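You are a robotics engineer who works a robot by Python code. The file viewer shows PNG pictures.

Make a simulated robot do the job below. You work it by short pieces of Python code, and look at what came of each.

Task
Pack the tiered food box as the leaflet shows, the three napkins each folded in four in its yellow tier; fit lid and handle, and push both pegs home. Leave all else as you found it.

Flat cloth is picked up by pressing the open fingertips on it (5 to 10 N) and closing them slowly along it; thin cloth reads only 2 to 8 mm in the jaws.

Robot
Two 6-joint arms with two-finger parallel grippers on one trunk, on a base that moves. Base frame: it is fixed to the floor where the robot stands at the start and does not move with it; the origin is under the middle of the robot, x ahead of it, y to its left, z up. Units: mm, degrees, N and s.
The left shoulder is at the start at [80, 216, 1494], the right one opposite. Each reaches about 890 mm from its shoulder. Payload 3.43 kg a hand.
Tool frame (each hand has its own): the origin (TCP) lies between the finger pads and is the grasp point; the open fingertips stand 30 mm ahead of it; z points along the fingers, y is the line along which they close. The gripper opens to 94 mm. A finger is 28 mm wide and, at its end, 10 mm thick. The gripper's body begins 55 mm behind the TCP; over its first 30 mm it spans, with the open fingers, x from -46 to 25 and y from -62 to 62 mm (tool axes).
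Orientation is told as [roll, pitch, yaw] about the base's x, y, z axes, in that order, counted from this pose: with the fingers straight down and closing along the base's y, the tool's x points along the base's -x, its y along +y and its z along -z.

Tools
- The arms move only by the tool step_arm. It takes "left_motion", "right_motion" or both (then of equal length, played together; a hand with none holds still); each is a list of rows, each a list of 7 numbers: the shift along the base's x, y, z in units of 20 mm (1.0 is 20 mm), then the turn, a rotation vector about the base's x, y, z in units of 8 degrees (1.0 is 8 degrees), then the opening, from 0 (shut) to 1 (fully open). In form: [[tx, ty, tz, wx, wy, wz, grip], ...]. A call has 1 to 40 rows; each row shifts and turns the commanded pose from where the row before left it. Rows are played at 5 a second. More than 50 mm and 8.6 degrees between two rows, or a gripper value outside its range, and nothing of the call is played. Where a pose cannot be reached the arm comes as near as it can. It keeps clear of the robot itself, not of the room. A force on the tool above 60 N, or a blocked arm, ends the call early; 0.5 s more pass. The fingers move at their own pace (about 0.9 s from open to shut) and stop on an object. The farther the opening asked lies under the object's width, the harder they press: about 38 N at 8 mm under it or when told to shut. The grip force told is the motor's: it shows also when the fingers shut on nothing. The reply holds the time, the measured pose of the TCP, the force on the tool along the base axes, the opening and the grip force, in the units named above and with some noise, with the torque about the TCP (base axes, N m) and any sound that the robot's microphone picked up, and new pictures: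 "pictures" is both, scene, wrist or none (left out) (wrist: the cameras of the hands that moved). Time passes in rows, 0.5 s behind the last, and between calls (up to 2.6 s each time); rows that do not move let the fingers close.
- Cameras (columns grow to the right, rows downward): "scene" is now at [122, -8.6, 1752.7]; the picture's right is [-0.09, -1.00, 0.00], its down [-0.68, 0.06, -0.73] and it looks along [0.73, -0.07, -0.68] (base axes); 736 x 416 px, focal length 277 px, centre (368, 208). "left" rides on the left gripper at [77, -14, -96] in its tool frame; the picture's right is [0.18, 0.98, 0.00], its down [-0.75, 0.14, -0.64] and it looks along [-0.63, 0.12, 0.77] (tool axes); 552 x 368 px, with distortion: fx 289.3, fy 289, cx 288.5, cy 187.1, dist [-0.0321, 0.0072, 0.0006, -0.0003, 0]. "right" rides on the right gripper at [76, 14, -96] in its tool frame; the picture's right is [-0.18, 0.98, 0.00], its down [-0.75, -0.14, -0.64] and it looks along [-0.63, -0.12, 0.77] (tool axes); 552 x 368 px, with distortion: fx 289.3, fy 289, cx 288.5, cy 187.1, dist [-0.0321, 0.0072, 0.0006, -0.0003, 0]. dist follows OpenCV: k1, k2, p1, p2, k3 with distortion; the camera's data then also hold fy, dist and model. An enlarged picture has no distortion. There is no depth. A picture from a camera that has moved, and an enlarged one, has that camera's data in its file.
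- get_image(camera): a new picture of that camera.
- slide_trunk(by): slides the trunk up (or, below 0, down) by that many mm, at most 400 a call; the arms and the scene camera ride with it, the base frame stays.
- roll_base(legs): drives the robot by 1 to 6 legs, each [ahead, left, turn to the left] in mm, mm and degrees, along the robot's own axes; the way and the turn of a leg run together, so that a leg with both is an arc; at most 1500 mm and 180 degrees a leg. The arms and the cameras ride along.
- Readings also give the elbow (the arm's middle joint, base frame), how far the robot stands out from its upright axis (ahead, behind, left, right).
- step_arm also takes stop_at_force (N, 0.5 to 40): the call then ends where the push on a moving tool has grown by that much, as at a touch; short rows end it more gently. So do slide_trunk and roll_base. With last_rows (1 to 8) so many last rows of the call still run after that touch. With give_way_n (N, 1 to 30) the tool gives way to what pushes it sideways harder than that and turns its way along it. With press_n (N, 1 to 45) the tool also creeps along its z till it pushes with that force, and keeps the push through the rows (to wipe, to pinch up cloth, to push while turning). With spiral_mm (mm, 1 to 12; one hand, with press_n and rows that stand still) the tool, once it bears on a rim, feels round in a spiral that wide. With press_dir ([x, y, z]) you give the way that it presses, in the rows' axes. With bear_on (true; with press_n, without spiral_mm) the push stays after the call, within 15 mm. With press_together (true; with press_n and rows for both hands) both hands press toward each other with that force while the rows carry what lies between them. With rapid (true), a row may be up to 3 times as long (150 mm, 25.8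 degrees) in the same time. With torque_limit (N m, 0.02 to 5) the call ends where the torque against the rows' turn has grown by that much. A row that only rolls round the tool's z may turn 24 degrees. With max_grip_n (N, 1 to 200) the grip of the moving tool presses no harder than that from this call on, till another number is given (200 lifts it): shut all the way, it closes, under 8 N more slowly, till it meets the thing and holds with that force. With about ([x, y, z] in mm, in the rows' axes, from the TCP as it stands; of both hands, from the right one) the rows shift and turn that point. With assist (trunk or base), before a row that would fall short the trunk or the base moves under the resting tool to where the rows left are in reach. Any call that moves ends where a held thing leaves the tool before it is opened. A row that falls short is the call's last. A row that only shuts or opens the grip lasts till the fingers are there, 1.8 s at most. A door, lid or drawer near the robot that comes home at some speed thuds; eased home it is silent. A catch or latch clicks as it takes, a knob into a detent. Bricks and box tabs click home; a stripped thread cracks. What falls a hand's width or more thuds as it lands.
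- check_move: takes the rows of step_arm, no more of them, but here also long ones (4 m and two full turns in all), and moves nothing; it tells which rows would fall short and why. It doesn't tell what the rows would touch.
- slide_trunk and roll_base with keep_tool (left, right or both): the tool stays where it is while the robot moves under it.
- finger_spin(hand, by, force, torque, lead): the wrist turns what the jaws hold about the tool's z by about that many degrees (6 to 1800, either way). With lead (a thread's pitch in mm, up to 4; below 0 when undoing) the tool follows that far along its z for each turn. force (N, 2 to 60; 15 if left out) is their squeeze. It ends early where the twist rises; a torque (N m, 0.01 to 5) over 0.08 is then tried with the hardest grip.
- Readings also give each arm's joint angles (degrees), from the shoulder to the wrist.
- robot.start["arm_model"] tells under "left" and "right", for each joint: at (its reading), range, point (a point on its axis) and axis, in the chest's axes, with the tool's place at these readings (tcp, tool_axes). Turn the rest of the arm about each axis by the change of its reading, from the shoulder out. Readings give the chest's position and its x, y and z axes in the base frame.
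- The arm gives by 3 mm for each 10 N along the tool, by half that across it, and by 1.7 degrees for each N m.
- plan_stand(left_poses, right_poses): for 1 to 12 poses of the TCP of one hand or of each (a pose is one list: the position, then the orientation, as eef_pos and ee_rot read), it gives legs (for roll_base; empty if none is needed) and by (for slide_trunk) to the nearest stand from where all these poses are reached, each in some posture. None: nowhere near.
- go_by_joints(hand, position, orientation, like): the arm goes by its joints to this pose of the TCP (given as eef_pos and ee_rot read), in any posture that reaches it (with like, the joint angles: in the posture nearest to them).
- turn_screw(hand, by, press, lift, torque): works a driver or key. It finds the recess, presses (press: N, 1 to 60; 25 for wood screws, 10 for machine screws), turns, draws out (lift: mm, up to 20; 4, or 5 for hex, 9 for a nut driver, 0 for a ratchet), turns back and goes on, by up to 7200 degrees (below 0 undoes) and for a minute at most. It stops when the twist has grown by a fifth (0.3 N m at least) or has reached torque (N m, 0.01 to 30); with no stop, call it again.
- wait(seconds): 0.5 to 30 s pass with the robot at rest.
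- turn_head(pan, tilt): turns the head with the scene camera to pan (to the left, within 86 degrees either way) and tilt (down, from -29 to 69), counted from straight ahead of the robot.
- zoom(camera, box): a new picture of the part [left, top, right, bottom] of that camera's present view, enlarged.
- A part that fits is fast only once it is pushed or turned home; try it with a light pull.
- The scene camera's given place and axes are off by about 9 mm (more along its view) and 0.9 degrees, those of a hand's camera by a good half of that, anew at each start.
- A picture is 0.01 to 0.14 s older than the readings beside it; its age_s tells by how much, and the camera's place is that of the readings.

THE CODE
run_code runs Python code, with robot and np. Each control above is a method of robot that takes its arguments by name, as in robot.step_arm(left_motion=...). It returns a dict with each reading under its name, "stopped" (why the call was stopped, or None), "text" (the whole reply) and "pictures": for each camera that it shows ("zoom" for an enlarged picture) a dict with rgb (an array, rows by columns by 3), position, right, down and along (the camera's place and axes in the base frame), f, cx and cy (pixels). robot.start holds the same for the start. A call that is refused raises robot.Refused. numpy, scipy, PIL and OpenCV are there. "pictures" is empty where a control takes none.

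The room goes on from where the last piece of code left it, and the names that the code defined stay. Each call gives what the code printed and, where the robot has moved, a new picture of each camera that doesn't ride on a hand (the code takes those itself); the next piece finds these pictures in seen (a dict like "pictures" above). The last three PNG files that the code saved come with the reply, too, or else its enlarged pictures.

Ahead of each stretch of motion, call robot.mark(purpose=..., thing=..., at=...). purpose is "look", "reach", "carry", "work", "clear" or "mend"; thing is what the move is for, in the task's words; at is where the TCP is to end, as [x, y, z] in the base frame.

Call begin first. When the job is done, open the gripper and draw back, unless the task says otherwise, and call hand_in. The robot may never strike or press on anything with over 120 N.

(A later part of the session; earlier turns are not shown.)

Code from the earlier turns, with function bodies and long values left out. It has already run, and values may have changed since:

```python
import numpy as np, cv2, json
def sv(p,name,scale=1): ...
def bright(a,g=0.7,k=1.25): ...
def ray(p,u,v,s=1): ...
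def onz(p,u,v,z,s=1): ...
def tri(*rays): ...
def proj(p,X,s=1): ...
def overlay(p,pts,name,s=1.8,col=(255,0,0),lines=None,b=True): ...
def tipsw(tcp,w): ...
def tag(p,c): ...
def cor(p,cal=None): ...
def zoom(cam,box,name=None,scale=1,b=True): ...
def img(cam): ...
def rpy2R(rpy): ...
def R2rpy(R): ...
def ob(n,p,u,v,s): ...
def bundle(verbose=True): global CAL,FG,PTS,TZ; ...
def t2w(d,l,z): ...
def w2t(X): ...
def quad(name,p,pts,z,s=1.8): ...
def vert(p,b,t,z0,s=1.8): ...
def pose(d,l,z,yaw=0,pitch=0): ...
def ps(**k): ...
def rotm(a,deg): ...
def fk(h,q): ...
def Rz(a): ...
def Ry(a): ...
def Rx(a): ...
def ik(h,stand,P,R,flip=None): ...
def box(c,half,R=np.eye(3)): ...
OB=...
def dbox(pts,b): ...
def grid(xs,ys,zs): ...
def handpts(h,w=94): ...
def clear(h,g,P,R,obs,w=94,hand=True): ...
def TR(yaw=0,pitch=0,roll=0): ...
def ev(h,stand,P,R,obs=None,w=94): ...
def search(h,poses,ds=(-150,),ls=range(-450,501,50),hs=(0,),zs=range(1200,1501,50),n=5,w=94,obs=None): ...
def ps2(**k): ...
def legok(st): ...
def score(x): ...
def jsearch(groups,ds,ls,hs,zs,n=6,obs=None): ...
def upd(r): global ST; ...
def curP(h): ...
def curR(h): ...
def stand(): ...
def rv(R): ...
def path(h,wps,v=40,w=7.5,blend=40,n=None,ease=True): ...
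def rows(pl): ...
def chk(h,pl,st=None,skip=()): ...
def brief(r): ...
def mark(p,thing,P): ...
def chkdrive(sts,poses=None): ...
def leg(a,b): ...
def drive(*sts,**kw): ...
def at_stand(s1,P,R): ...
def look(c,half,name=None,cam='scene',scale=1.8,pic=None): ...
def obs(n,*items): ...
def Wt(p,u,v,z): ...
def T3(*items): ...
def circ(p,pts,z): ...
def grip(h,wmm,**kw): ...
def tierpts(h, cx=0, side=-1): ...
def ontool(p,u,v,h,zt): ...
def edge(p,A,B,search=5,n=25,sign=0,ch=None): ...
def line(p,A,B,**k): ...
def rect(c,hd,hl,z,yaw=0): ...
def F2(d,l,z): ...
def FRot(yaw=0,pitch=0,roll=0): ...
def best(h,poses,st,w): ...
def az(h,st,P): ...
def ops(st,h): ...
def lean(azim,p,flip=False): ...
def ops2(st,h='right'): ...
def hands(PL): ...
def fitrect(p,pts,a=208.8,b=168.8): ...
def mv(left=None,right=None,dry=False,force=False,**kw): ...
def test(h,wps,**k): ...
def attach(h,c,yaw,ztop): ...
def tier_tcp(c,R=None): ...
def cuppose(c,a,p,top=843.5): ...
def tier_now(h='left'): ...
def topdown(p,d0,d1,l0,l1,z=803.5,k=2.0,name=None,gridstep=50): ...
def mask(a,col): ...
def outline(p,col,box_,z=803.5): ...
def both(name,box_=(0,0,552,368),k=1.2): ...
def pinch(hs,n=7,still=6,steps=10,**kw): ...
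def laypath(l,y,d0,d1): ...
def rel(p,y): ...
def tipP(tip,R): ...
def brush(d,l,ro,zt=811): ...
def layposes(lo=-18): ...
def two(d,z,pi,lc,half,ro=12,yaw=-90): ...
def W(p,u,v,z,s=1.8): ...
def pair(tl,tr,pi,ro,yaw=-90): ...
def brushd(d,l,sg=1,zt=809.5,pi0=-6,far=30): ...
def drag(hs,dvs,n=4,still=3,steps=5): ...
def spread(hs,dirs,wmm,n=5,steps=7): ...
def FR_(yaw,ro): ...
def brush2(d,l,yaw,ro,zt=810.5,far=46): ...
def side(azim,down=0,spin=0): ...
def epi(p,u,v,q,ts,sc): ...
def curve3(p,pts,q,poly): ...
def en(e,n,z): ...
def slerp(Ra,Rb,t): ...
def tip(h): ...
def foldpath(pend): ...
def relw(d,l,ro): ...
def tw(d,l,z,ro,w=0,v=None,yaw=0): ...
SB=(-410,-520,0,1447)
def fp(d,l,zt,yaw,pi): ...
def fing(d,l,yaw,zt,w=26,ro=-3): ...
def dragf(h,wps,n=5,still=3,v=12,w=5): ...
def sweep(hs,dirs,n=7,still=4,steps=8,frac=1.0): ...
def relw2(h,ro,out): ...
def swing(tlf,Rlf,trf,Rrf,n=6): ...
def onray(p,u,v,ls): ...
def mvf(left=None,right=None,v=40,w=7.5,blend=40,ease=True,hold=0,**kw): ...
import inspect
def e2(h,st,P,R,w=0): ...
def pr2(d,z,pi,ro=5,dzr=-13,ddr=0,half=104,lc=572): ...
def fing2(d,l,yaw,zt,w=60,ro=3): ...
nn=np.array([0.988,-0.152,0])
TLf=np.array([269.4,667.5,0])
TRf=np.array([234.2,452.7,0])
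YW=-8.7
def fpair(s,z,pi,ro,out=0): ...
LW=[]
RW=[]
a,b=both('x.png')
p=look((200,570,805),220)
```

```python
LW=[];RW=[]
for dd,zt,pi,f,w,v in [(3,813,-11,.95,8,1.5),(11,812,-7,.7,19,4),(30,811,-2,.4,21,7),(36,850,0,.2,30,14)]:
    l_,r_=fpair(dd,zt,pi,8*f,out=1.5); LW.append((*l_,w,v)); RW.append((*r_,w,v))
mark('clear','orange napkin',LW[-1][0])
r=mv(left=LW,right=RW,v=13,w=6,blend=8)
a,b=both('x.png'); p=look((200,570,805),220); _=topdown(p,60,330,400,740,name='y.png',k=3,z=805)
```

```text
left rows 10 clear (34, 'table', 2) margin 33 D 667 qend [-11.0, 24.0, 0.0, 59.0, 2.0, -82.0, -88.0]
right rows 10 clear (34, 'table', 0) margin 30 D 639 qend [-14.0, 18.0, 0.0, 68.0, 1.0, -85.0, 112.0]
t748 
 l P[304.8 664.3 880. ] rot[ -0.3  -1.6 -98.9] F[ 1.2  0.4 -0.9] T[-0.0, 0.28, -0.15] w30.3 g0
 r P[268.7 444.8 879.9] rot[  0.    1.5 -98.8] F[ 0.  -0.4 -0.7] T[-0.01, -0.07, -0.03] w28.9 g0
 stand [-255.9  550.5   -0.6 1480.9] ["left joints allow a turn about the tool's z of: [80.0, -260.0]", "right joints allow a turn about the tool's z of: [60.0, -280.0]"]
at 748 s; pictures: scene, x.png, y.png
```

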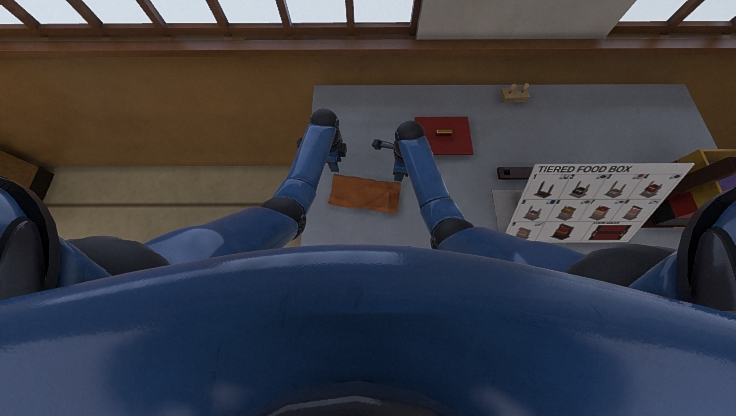

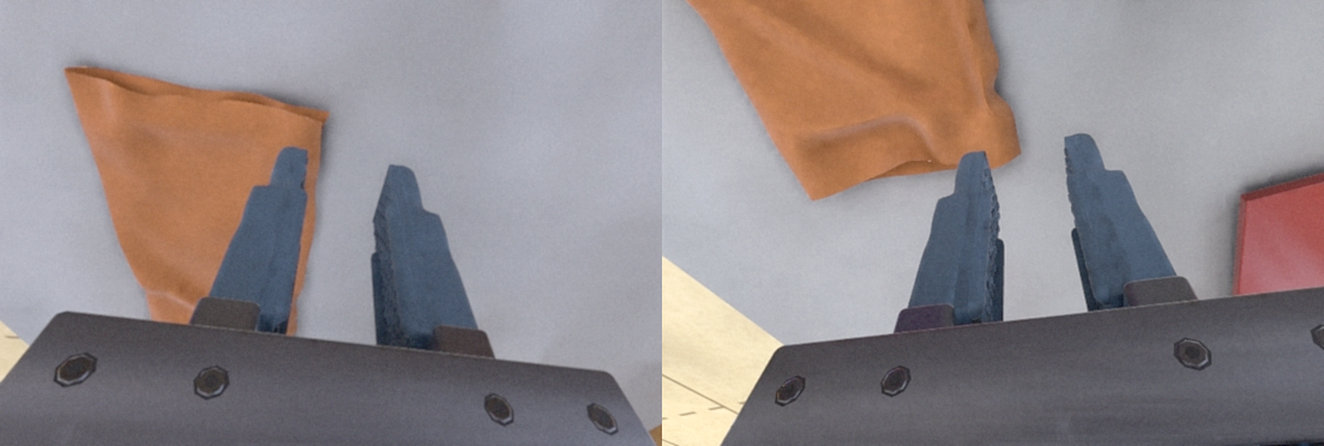

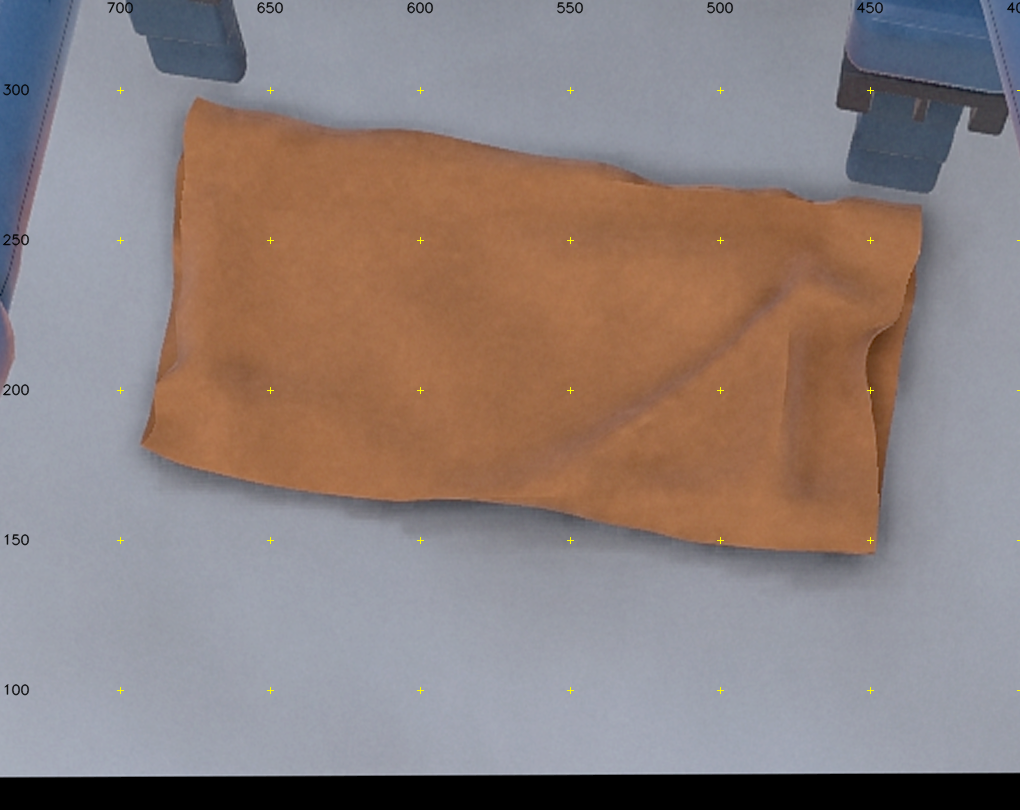

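```python
YW=-8.3; el=Rz(YW)@np.array([0,1.,0]); EL_=np.array([237,682.5,0]); ER_=np.array([202,440.5,0])
R=FR_(YW,-1.4); P=EL_-el*14+[0,0,833.5]
for zs in (1447,1431):
    st=(-256,550.5,-0.6,zs)
    print(zs,ev('right',st,P,R,OB,45),ev('right',st,tipP(ER_+el*26+[0,0,814],FR_(YW,26)),FR_(YW,26),OB,0))
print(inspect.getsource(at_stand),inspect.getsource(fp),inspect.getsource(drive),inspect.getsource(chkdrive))
print(SB, at_stand(SB,*fp(-190,250,1030,30,20)))
```

```text
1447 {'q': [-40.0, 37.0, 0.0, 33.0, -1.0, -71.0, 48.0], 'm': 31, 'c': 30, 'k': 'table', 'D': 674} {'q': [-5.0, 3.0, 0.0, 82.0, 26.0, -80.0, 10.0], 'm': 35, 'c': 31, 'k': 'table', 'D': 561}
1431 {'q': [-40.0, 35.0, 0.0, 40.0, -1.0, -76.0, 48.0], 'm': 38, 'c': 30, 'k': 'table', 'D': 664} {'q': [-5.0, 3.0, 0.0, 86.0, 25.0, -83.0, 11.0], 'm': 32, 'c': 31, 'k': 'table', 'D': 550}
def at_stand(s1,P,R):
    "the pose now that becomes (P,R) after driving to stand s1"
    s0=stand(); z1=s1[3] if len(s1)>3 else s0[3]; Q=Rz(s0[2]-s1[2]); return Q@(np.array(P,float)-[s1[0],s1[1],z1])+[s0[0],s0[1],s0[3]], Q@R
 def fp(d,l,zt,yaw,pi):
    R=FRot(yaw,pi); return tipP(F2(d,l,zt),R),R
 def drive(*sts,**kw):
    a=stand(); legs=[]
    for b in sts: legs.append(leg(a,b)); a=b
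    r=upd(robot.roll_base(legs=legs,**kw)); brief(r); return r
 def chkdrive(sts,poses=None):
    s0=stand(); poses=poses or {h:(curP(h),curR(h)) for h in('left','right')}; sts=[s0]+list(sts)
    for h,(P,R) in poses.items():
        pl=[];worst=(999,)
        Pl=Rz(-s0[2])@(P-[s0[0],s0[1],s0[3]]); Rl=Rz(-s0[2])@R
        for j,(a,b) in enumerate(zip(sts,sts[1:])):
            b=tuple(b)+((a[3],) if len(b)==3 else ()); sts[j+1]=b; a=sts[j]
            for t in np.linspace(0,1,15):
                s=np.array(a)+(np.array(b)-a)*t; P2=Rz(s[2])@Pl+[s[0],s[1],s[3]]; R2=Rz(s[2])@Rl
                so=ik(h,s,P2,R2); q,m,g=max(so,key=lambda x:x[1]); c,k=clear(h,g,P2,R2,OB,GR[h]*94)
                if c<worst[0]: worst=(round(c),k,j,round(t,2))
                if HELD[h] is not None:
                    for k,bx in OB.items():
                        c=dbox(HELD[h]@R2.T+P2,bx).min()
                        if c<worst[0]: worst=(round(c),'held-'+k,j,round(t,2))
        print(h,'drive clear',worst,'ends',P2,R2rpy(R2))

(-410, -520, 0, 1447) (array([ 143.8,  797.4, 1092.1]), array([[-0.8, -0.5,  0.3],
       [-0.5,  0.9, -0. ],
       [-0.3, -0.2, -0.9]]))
at 748 s; pictures: none, as the robot has not moved
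```

```python
Rl=TR(-30,12,0)
LW=[(np.array([280,730,940.]),TR(-80,4,0),30),(np.array([170,900,1040.]),Rl,30)]
RW=[(np.array([262,480,915.]),TR(-80,0,0),35),(np.array([P[0],P[1],916.]),R,45)]
PL=mv(left=LW,right=RW,v=32,w=7.5,dry=True); print(hands(PL))
mark('reach','orange napkin',P)
r=mv(left=LW,right=RW,v=32,w=7.5,quiet=True)
r=upd(robot.slide_trunk(by=-46)); brief(r)
b=zoom('right',(0,0,552,368),'x.png',2.4); _=topdown(b,150,330,580,760,name='y.png',k=5,z=806,gridstep=25)
```

```text
left rows 14 clear (77, 'table', 0) margin 7 D 630 qend [25.0, -0.0, 0.0, 120.0, 5.0, -108.0, -52.0]
right rows 14 clear (77, 'table', 0) margin 23 D 645 qend [-40.0, 32.0, 0.0, 51.0, -1.0, -85.0, 48.0]
every row is in reach
(71, 6)
t752 
 l P[ 170.   900.1 1039.6] rot[  6.3 -10.4 -31. ] F[-1.2 -0.  -2.4] T[-0.04, -0.12, -0.1] w30.3 g0
 r P[235.1 668.2 916.4] rot[-1.7  0.2 -8.3] F[ 0.7 -2.   0.4] T[0.31, -0.07, 0.0] w45.9 g0
 stand [-255.8  550.8   -0.6 1480.9] ["left joints allow a turn about the tool's z of: [120.0, -220.0]", "right joints allow a turn about the tool's z of: [120.0, -220.0]"]
t753 
 l P[170.5 900.2 993.8] rot[  6.4 -10.5 -31. ] F[ 0.7 -1.   0.3] T[0.17, 0.22, 0.02] w30.3 g0
 r P[234.9 667.9 870.6] rot[-1.7  0.1 -8.3] F[-0.6  1.   2.2] T[-0.23, -0.11, 0.03] w45.9 g0
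 stand [-256.2  550.5   -0.6 1434.8]
at 753 s; pictures: scene, x.png, y.png
```

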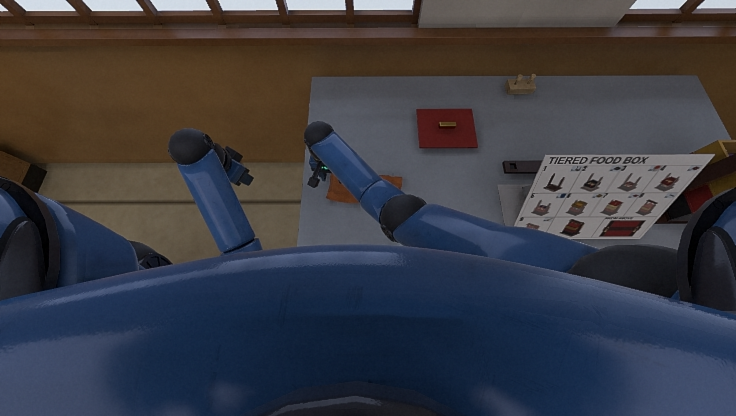

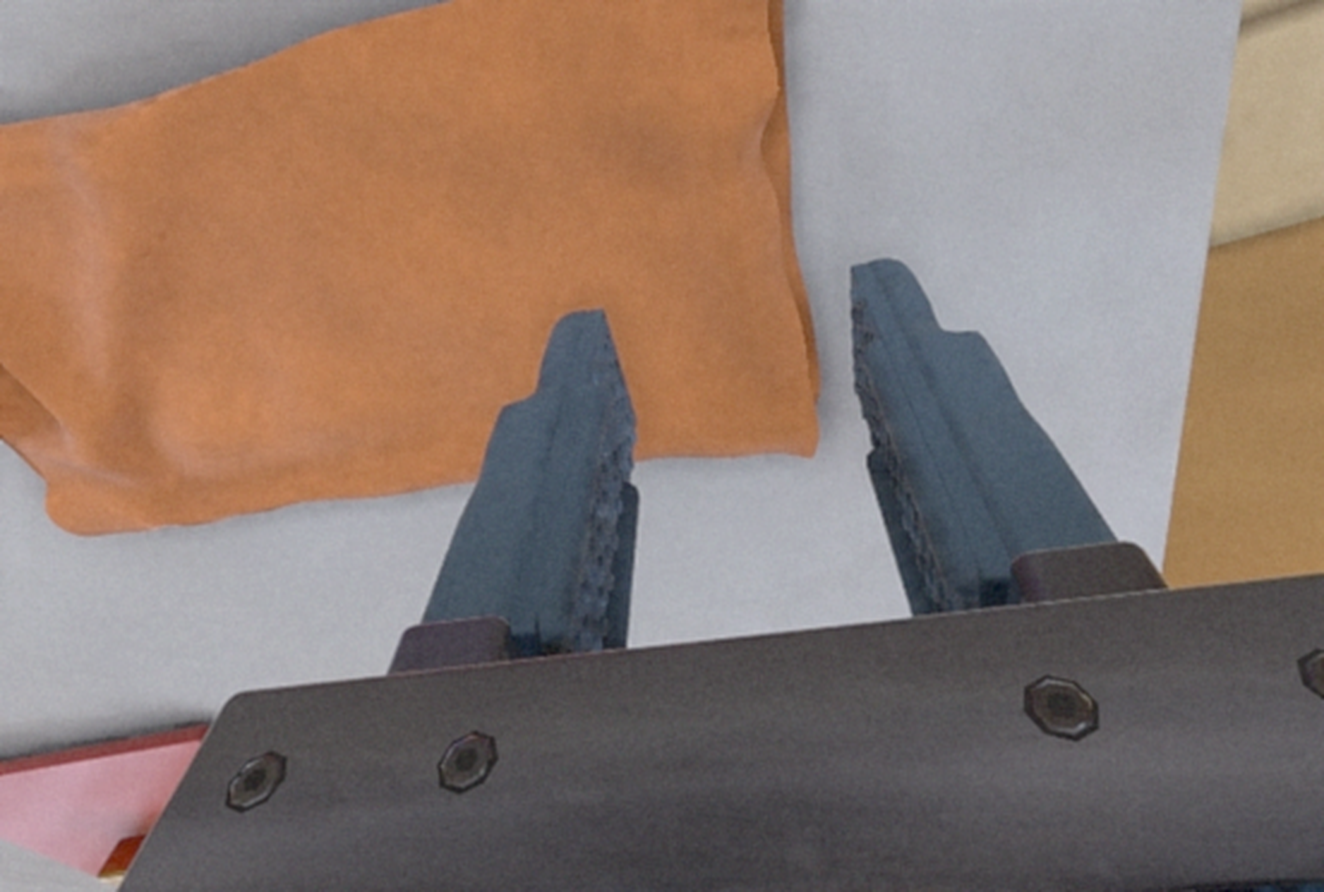

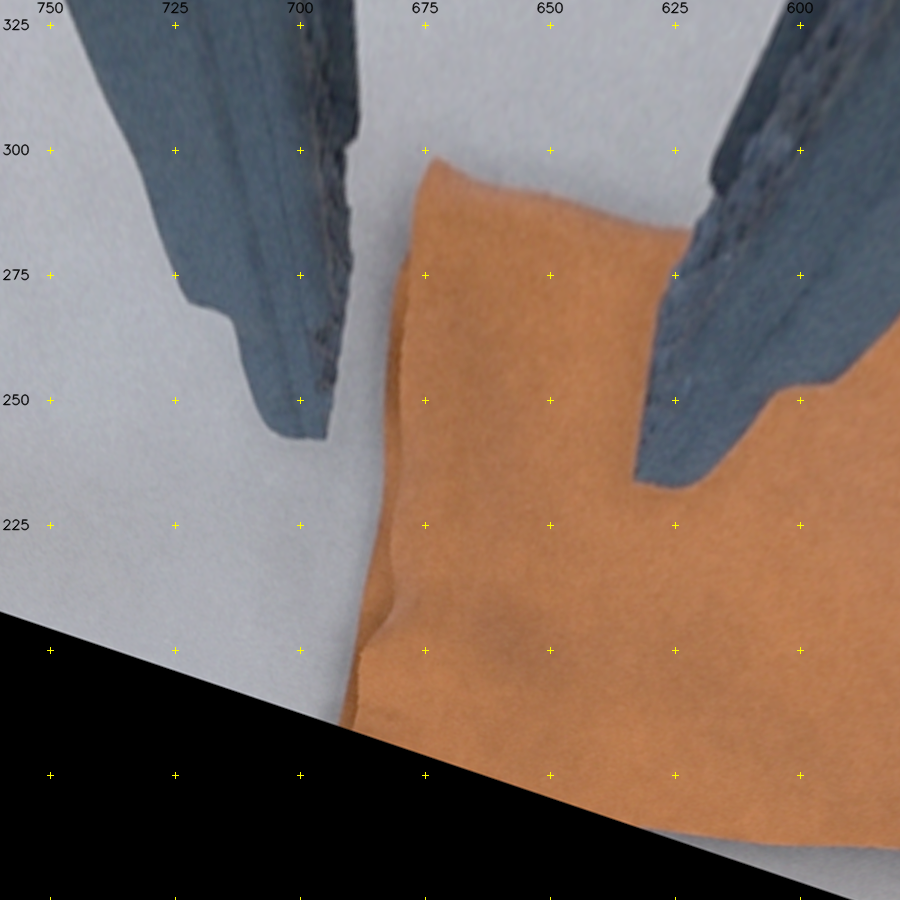

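```python
P=np.array([236,669,833.7])
r=mv(right=[(P+[0,0,10],R,45,12),(P,R,45,4)],v=12,quiet=True)
mark('work','orange napkin',P-el*21)
r=sweep(['right'],[tuple(-el[:2])])
b=zoom('right',(100,0,460,240),'x.png',2.4)
```

```text
t754 
 l P[170.7 900.2 993.4] rot[  6.3 -10.4 -31. ] F[ 0.4 -1.  -0.1] T[0.18, 0.17, 0.03] w30.3 g0
 r P[236.4 669.1 834.2] rot[-1.2 -0.2 -8.3] F[-1.4 -1.   2.5] T[0.1, -0.14, 0.16] w45.9 g0
 stand [-255.8  550.6   -0.6 1434.8] ["right joints allow a turn about the tool's z of: [120.0, -220.0]"]
t758 
 l P[169.9 900.3 993.4] rot[  6.3 -10.5 -31. ] F[-0.1 -0.1 -0.4] T[0.05, 0.08, -0.01] w30.3 g0
 r P[234.  648.6 832.3] rot[-1.2 -0.5 -8. ] F[-0.8  1.4  6.9] T[-0.03, -0.09, -0.07] w8.5 g18
 stand [-256.6  550.8   -0.6 1434.8] ["right joints allow a turn about the tool's z of: [120.0, -210.0]"]
at 758 s; pictures: scene, x.png
```

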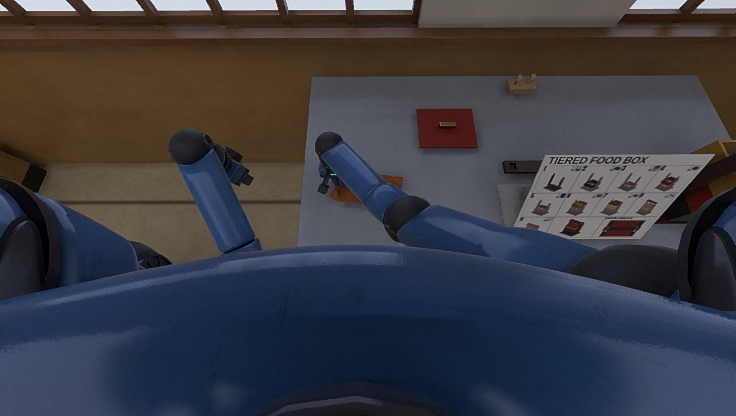

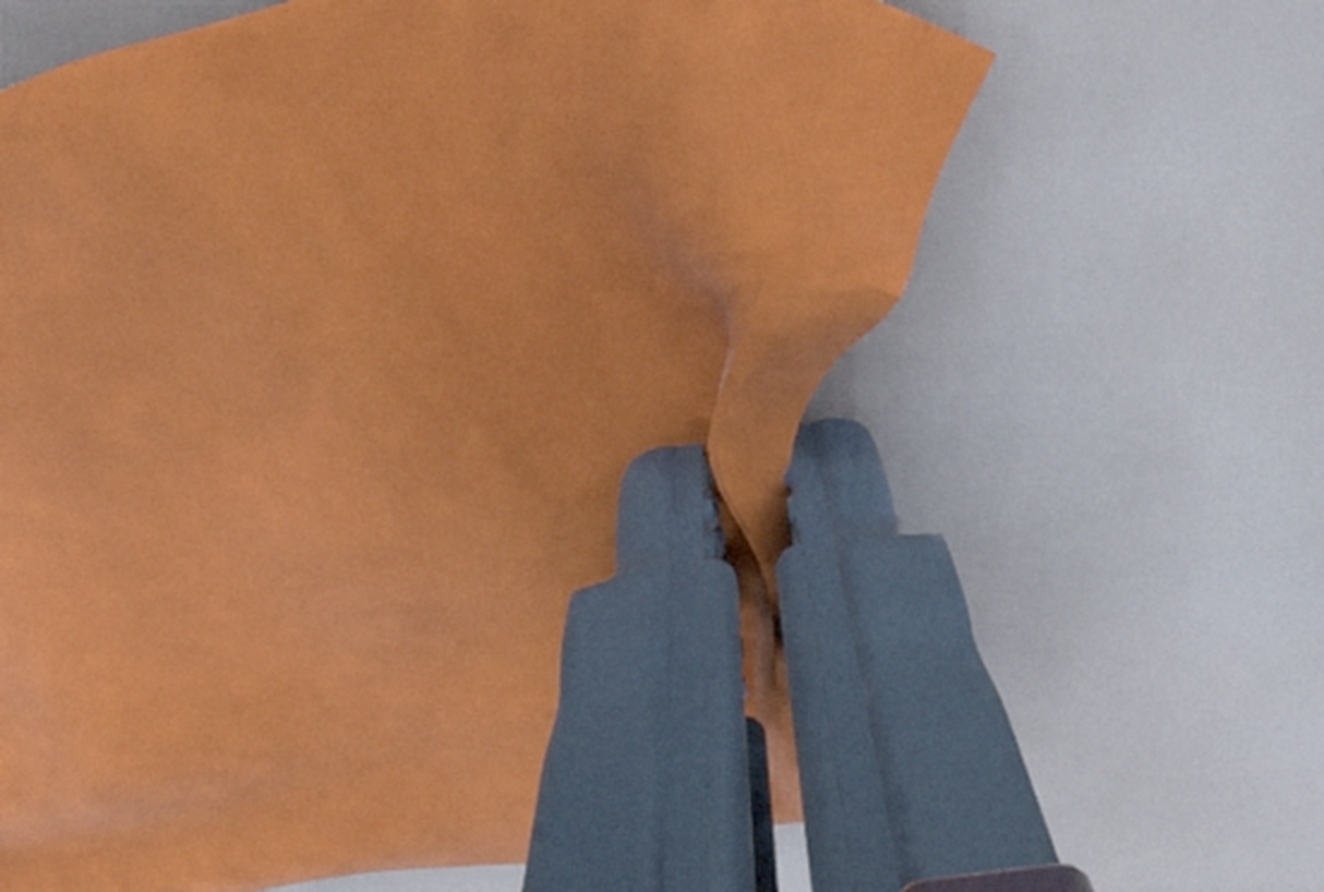

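```python
r=upd(robot.step_arm(right_motion=[[0,0,0.08,0,0,0,0],[0,0,0.08,0,0,0,0],[0,0,0,0,0,0,0],[0,0,0,0,0,0,0]],max_grip_n=60)); brief(r)
b=zoom('right',(100,0,460,240),'x.png',2.4)
```

```text
t759 
 l P[170.3 900.2 993.4] rot[  6.3 -10.4 -31. ] F[-0.3 -0.  -0.4] T[0.04, 0.06, -0.01] w30.3 g0
 r P[233.3 647.5 832.9] rot[-1.3 -0.3 -8.1] F[-0.6  0.2  1.6] T[-0.03, -0.06, 0.01] w8.1 g17
 stand [-256.   550.6   -0.6 1434.7] ["right joints allow a turn about the tool's z of: [120.0, -210.0]"]
at 759 s; pictures: scene, x.png
```

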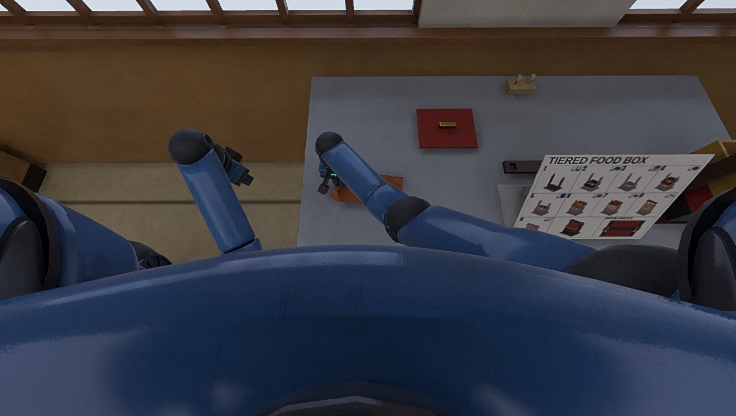

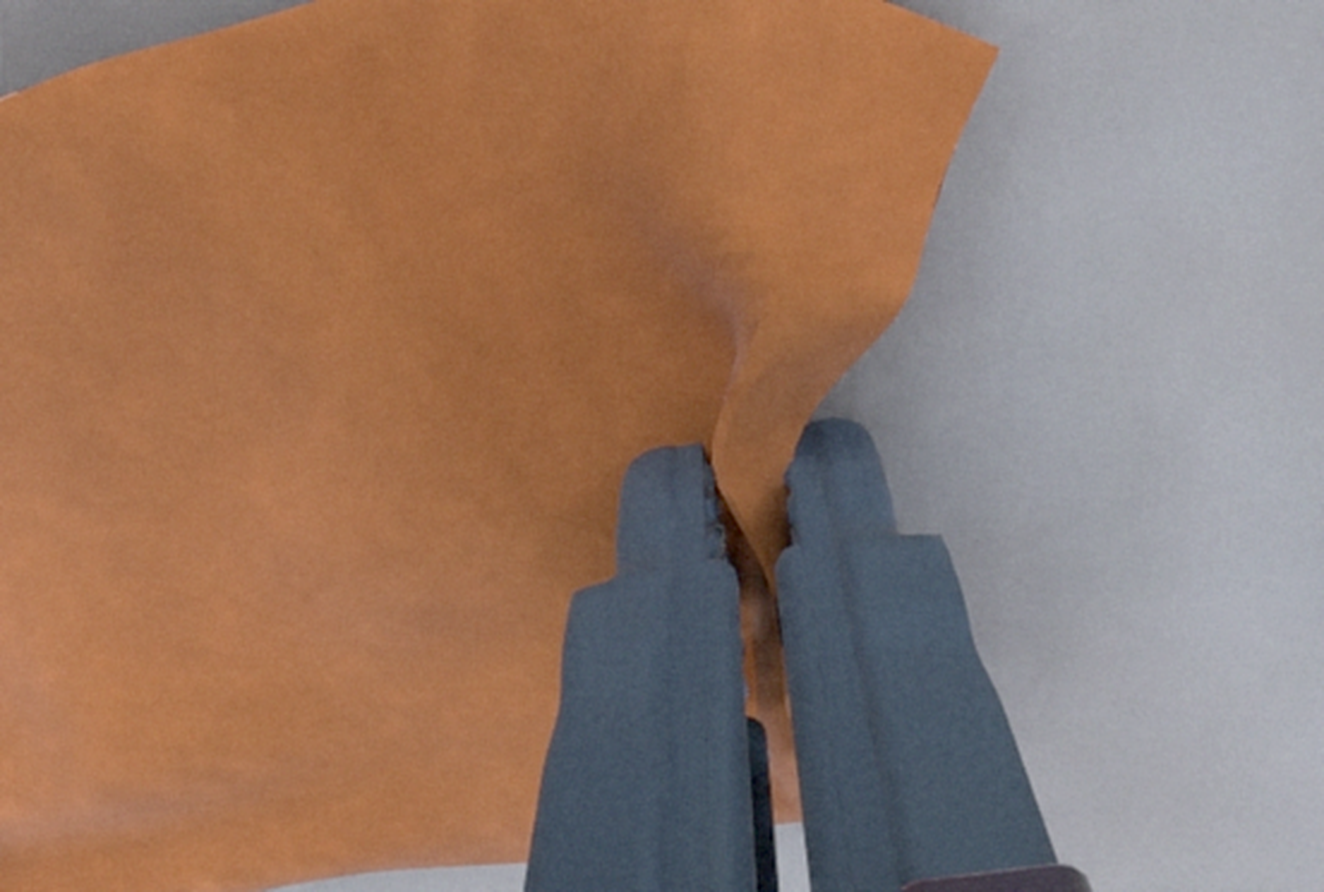

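```python
mark('mend','orange napkin',curP('right'))
r=upd(robot.step_arm(right_motion=[[0,0,0,0,0,0,12.5/94],[0,0,0,0,0,0,0],[0,0,0,0,0,0,0]],max_grip_n=200)); brief(r)
b=zoom('right',(100,0,460,240),'x.png',2.4)
```

```text
t760 
 l P[169.8 900.  993.5] rot[  6.4 -10.4 -31. ] F[-0.2 -0.2 -0.5] T[0.05, 0.06, -0.01] w30.3 g0
 r P[233.5 647.7 835.2] rot[-1.5 -0.1 -8.1] F[-1.8 -1.8  4.2] T[-0.07, -0.25, -0.02] w3.7 g38
 stand [-256.7  550.3   -0.6 1434.8] ["right joints allow a turn about the tool's z of: [120.0, -210.0]"]
at 761 s; pictures: scene, x.png
```

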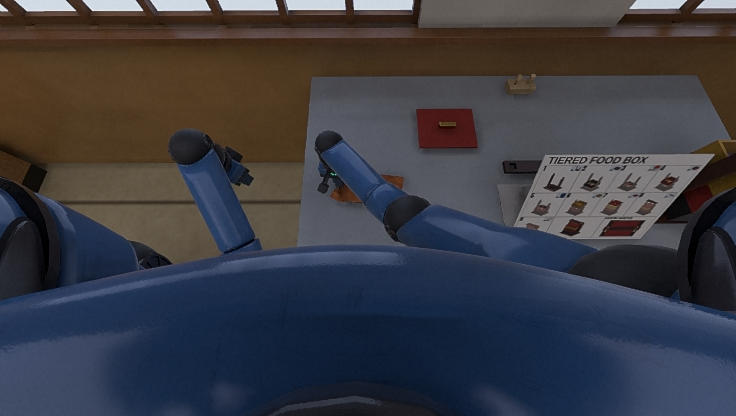

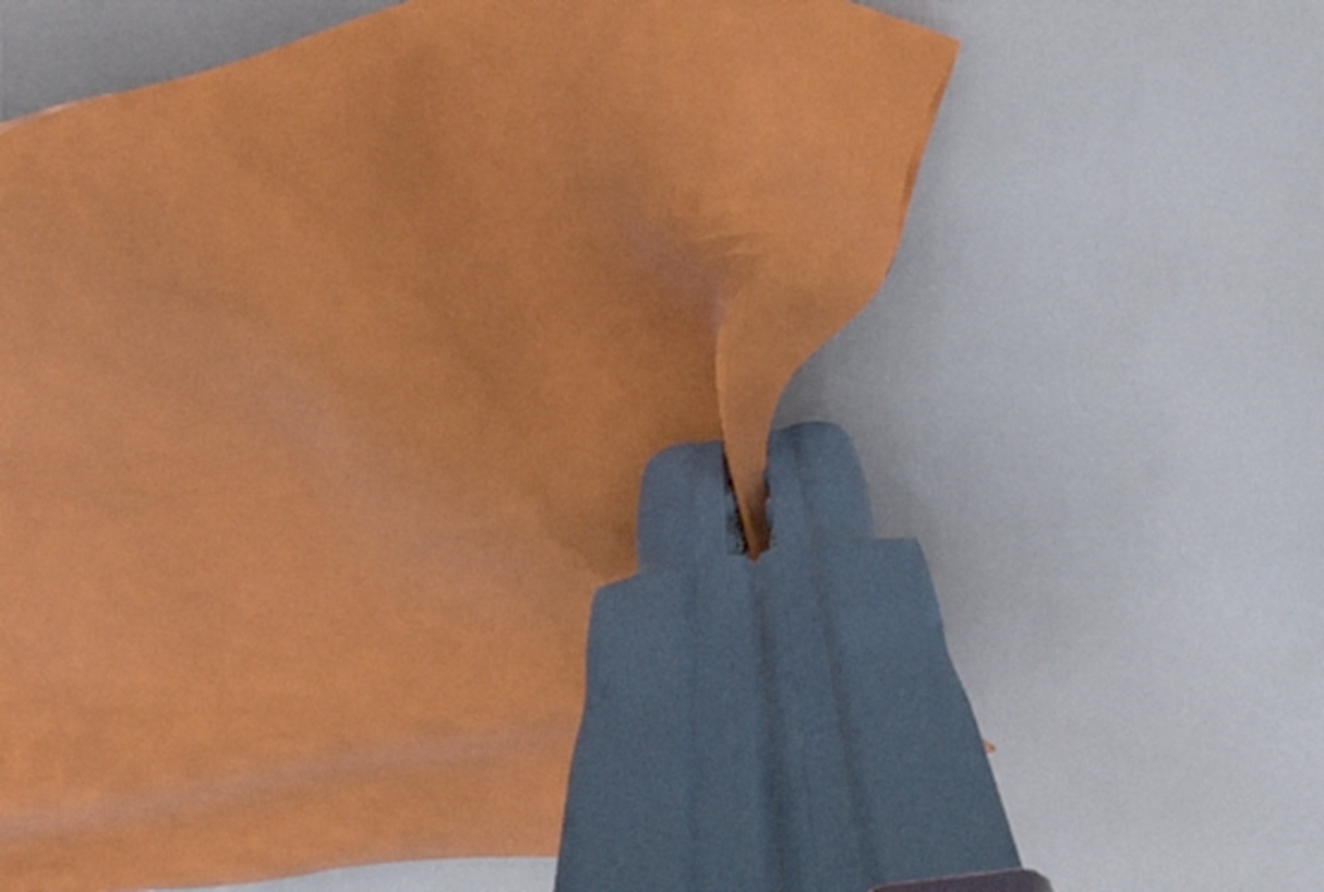

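```python
S0=np.array([233.5,647.7,0]); S1=ER_+el*26; uu=(S1-S0)/np.linalg.norm(S1-S0); print(np.linalg.norm(S1-S0))
def t2(s,z,ro,w=0,v=None):
    R=FR_(YW,ro); x=(tipP(S0+uu*s+[0,0,z],R),R,w); return x if v is None else x+(v,)
RW=[t2(1,814,-1),t2(12,850,0),t2(60,884,8),t2(120,879,18),t2(163,850,26)]
mark('work','orange napkin',RW[-1][0])
r=mv(right=RW,v=14,w=6,blend=20,quiet=True)
b=zoom('right',(0,0,552,368),'x.png',2.4); p=look((200,530,805),160,'z.png'); _=topdown(p,110,330,400,640,name='y.png',k=4,z=806)
```

```text
183.58128412508646
t764 
 l P[170.2 900.1 993.4] rot[  6.3 -10.4 -31. ] F[ 0.   0.2 -0.3] T[0.0, 0.1, -0.02] w30.3 g0
 r P[206.  472.4 873.8] rot[26.2  0.  -8.3] F[ 0.7  1.6 -1.4] T[-0.35, 0.16, 0.07] w3.0 g38
 stand [-256.   550.4   -0.6 1434.8] ["right joints allow a turn about the tool's z of: [150.0, -180.0]"]
at 764 s; pictures: scene, x.png, z.png, y.png
```

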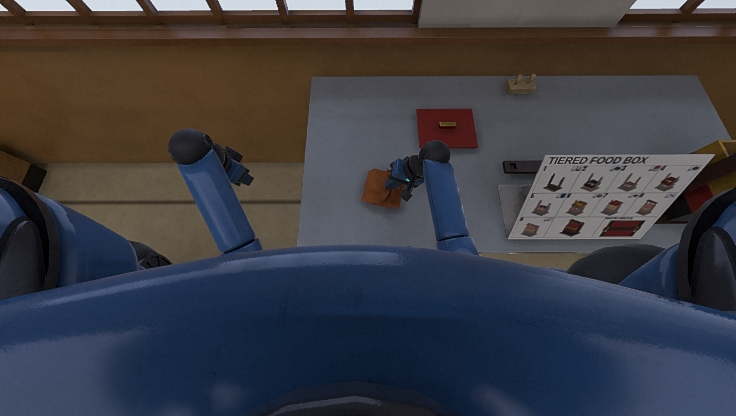

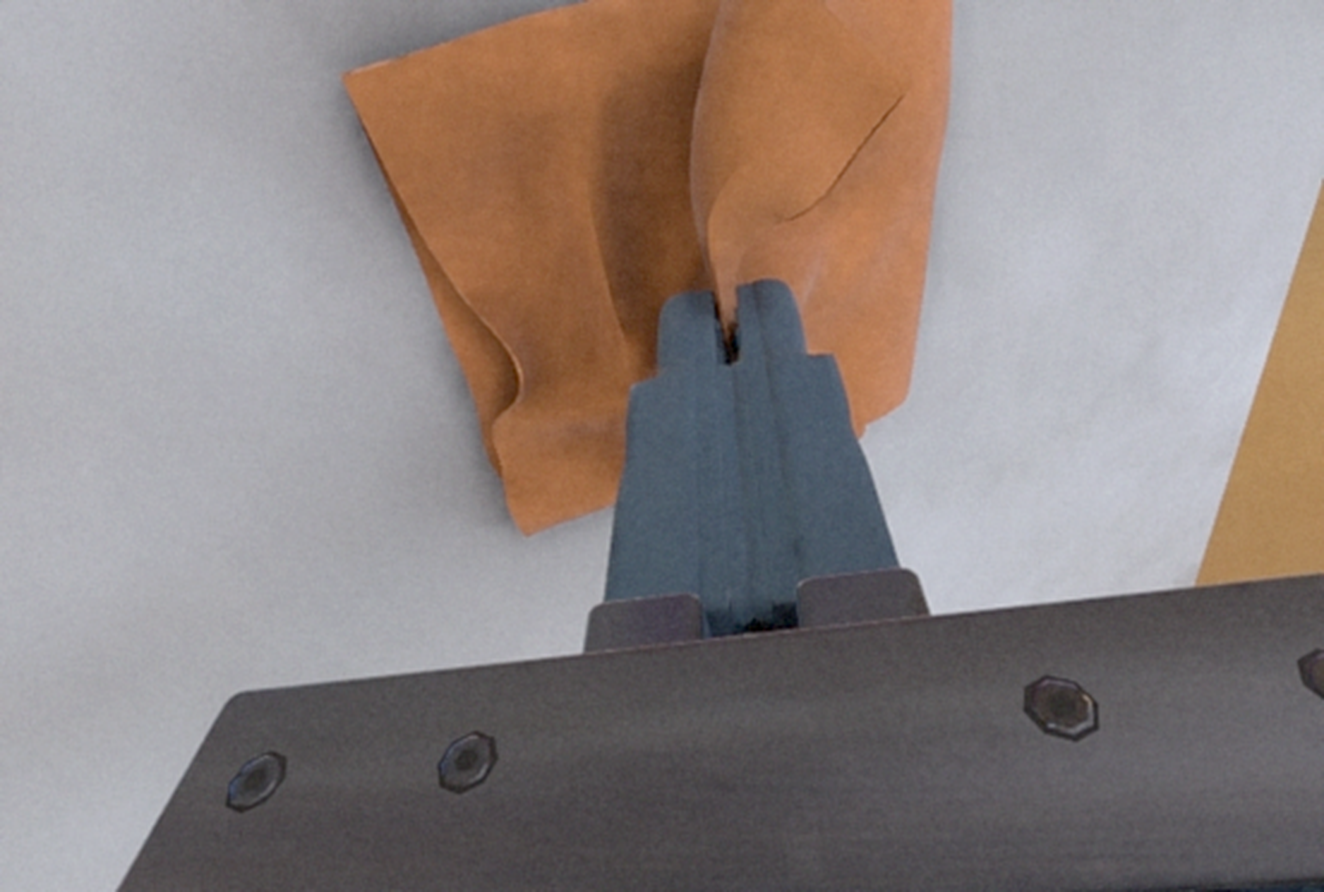

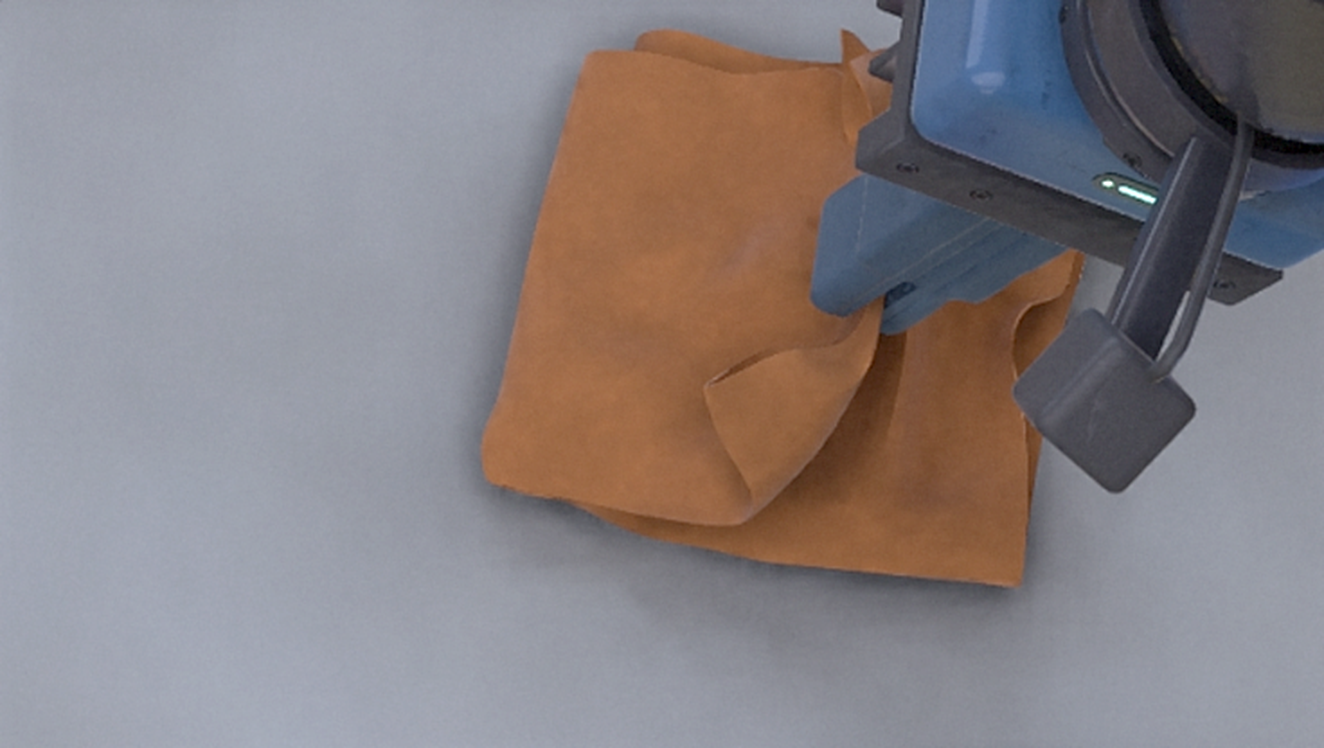

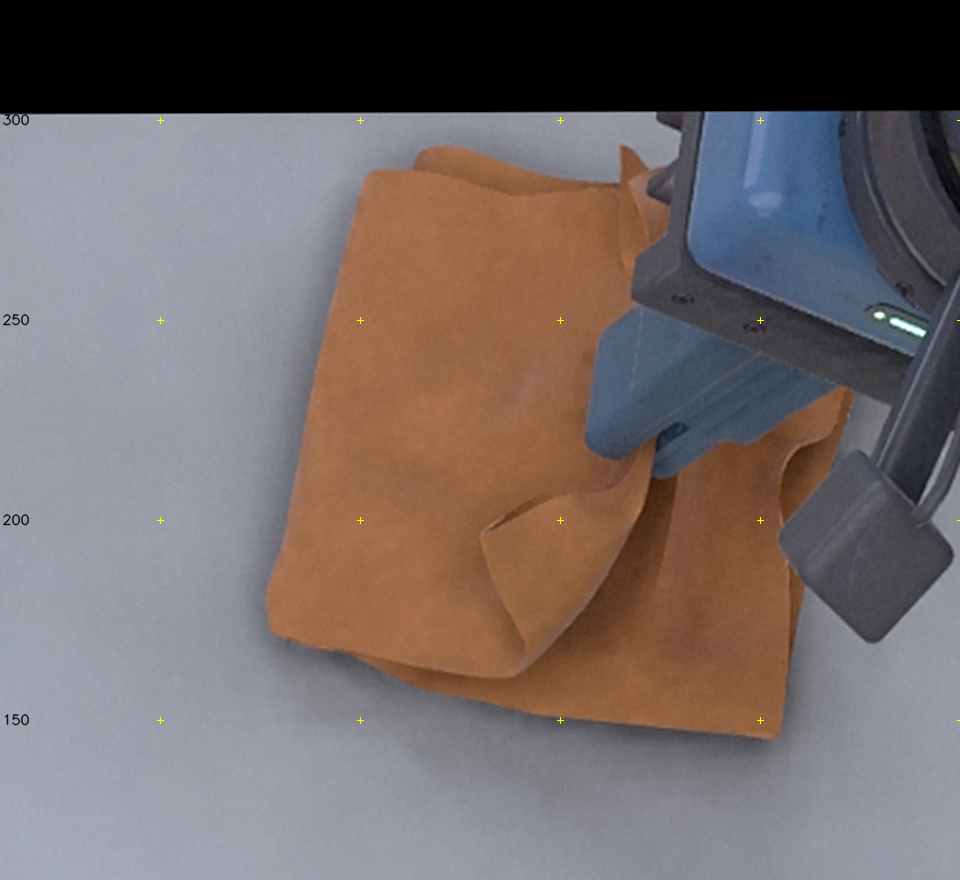

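```python
RW=[t2(174,832,26),t2(179,815,26,0,6)]
mark('work','orange napkin',RW[-1][0])
L_=S0+uu*179
RW+=brush2(L_[0],L_[1],YW,26,zt=811,far=52)
r=mv(right=RW,v=12,w=6,blend=5,quiet=True)
b=zoom('right',(0,0,552,368),'x.png',2.4); p=look((200,510,805),160,'z.png'); _=topdown(p,110,330,400,640,name='y.png',k=4,z=806)
```

```text
t768 
 l P[170.5 900.2 993.2] rot[  6.3 -10.4 -31. ] F[ 0.1  0.4 -0.4] T[-0.01, 0.1, -0.03] w30.3 g0
 r P[199.  417.9 872.6] rot[-0.2  0.  -8.3] F[ 0.7 -0.1 -1.1] T[0.05, 0.04, 0.02] w25.9 g0
 stand [-255.7  550.6   -0.6 1434.8] ["right joints allow a turn about the tool's z of: [150.0, -190.0]"]
at 768 s; pictures: scene, x.png, z.png, y.png
```

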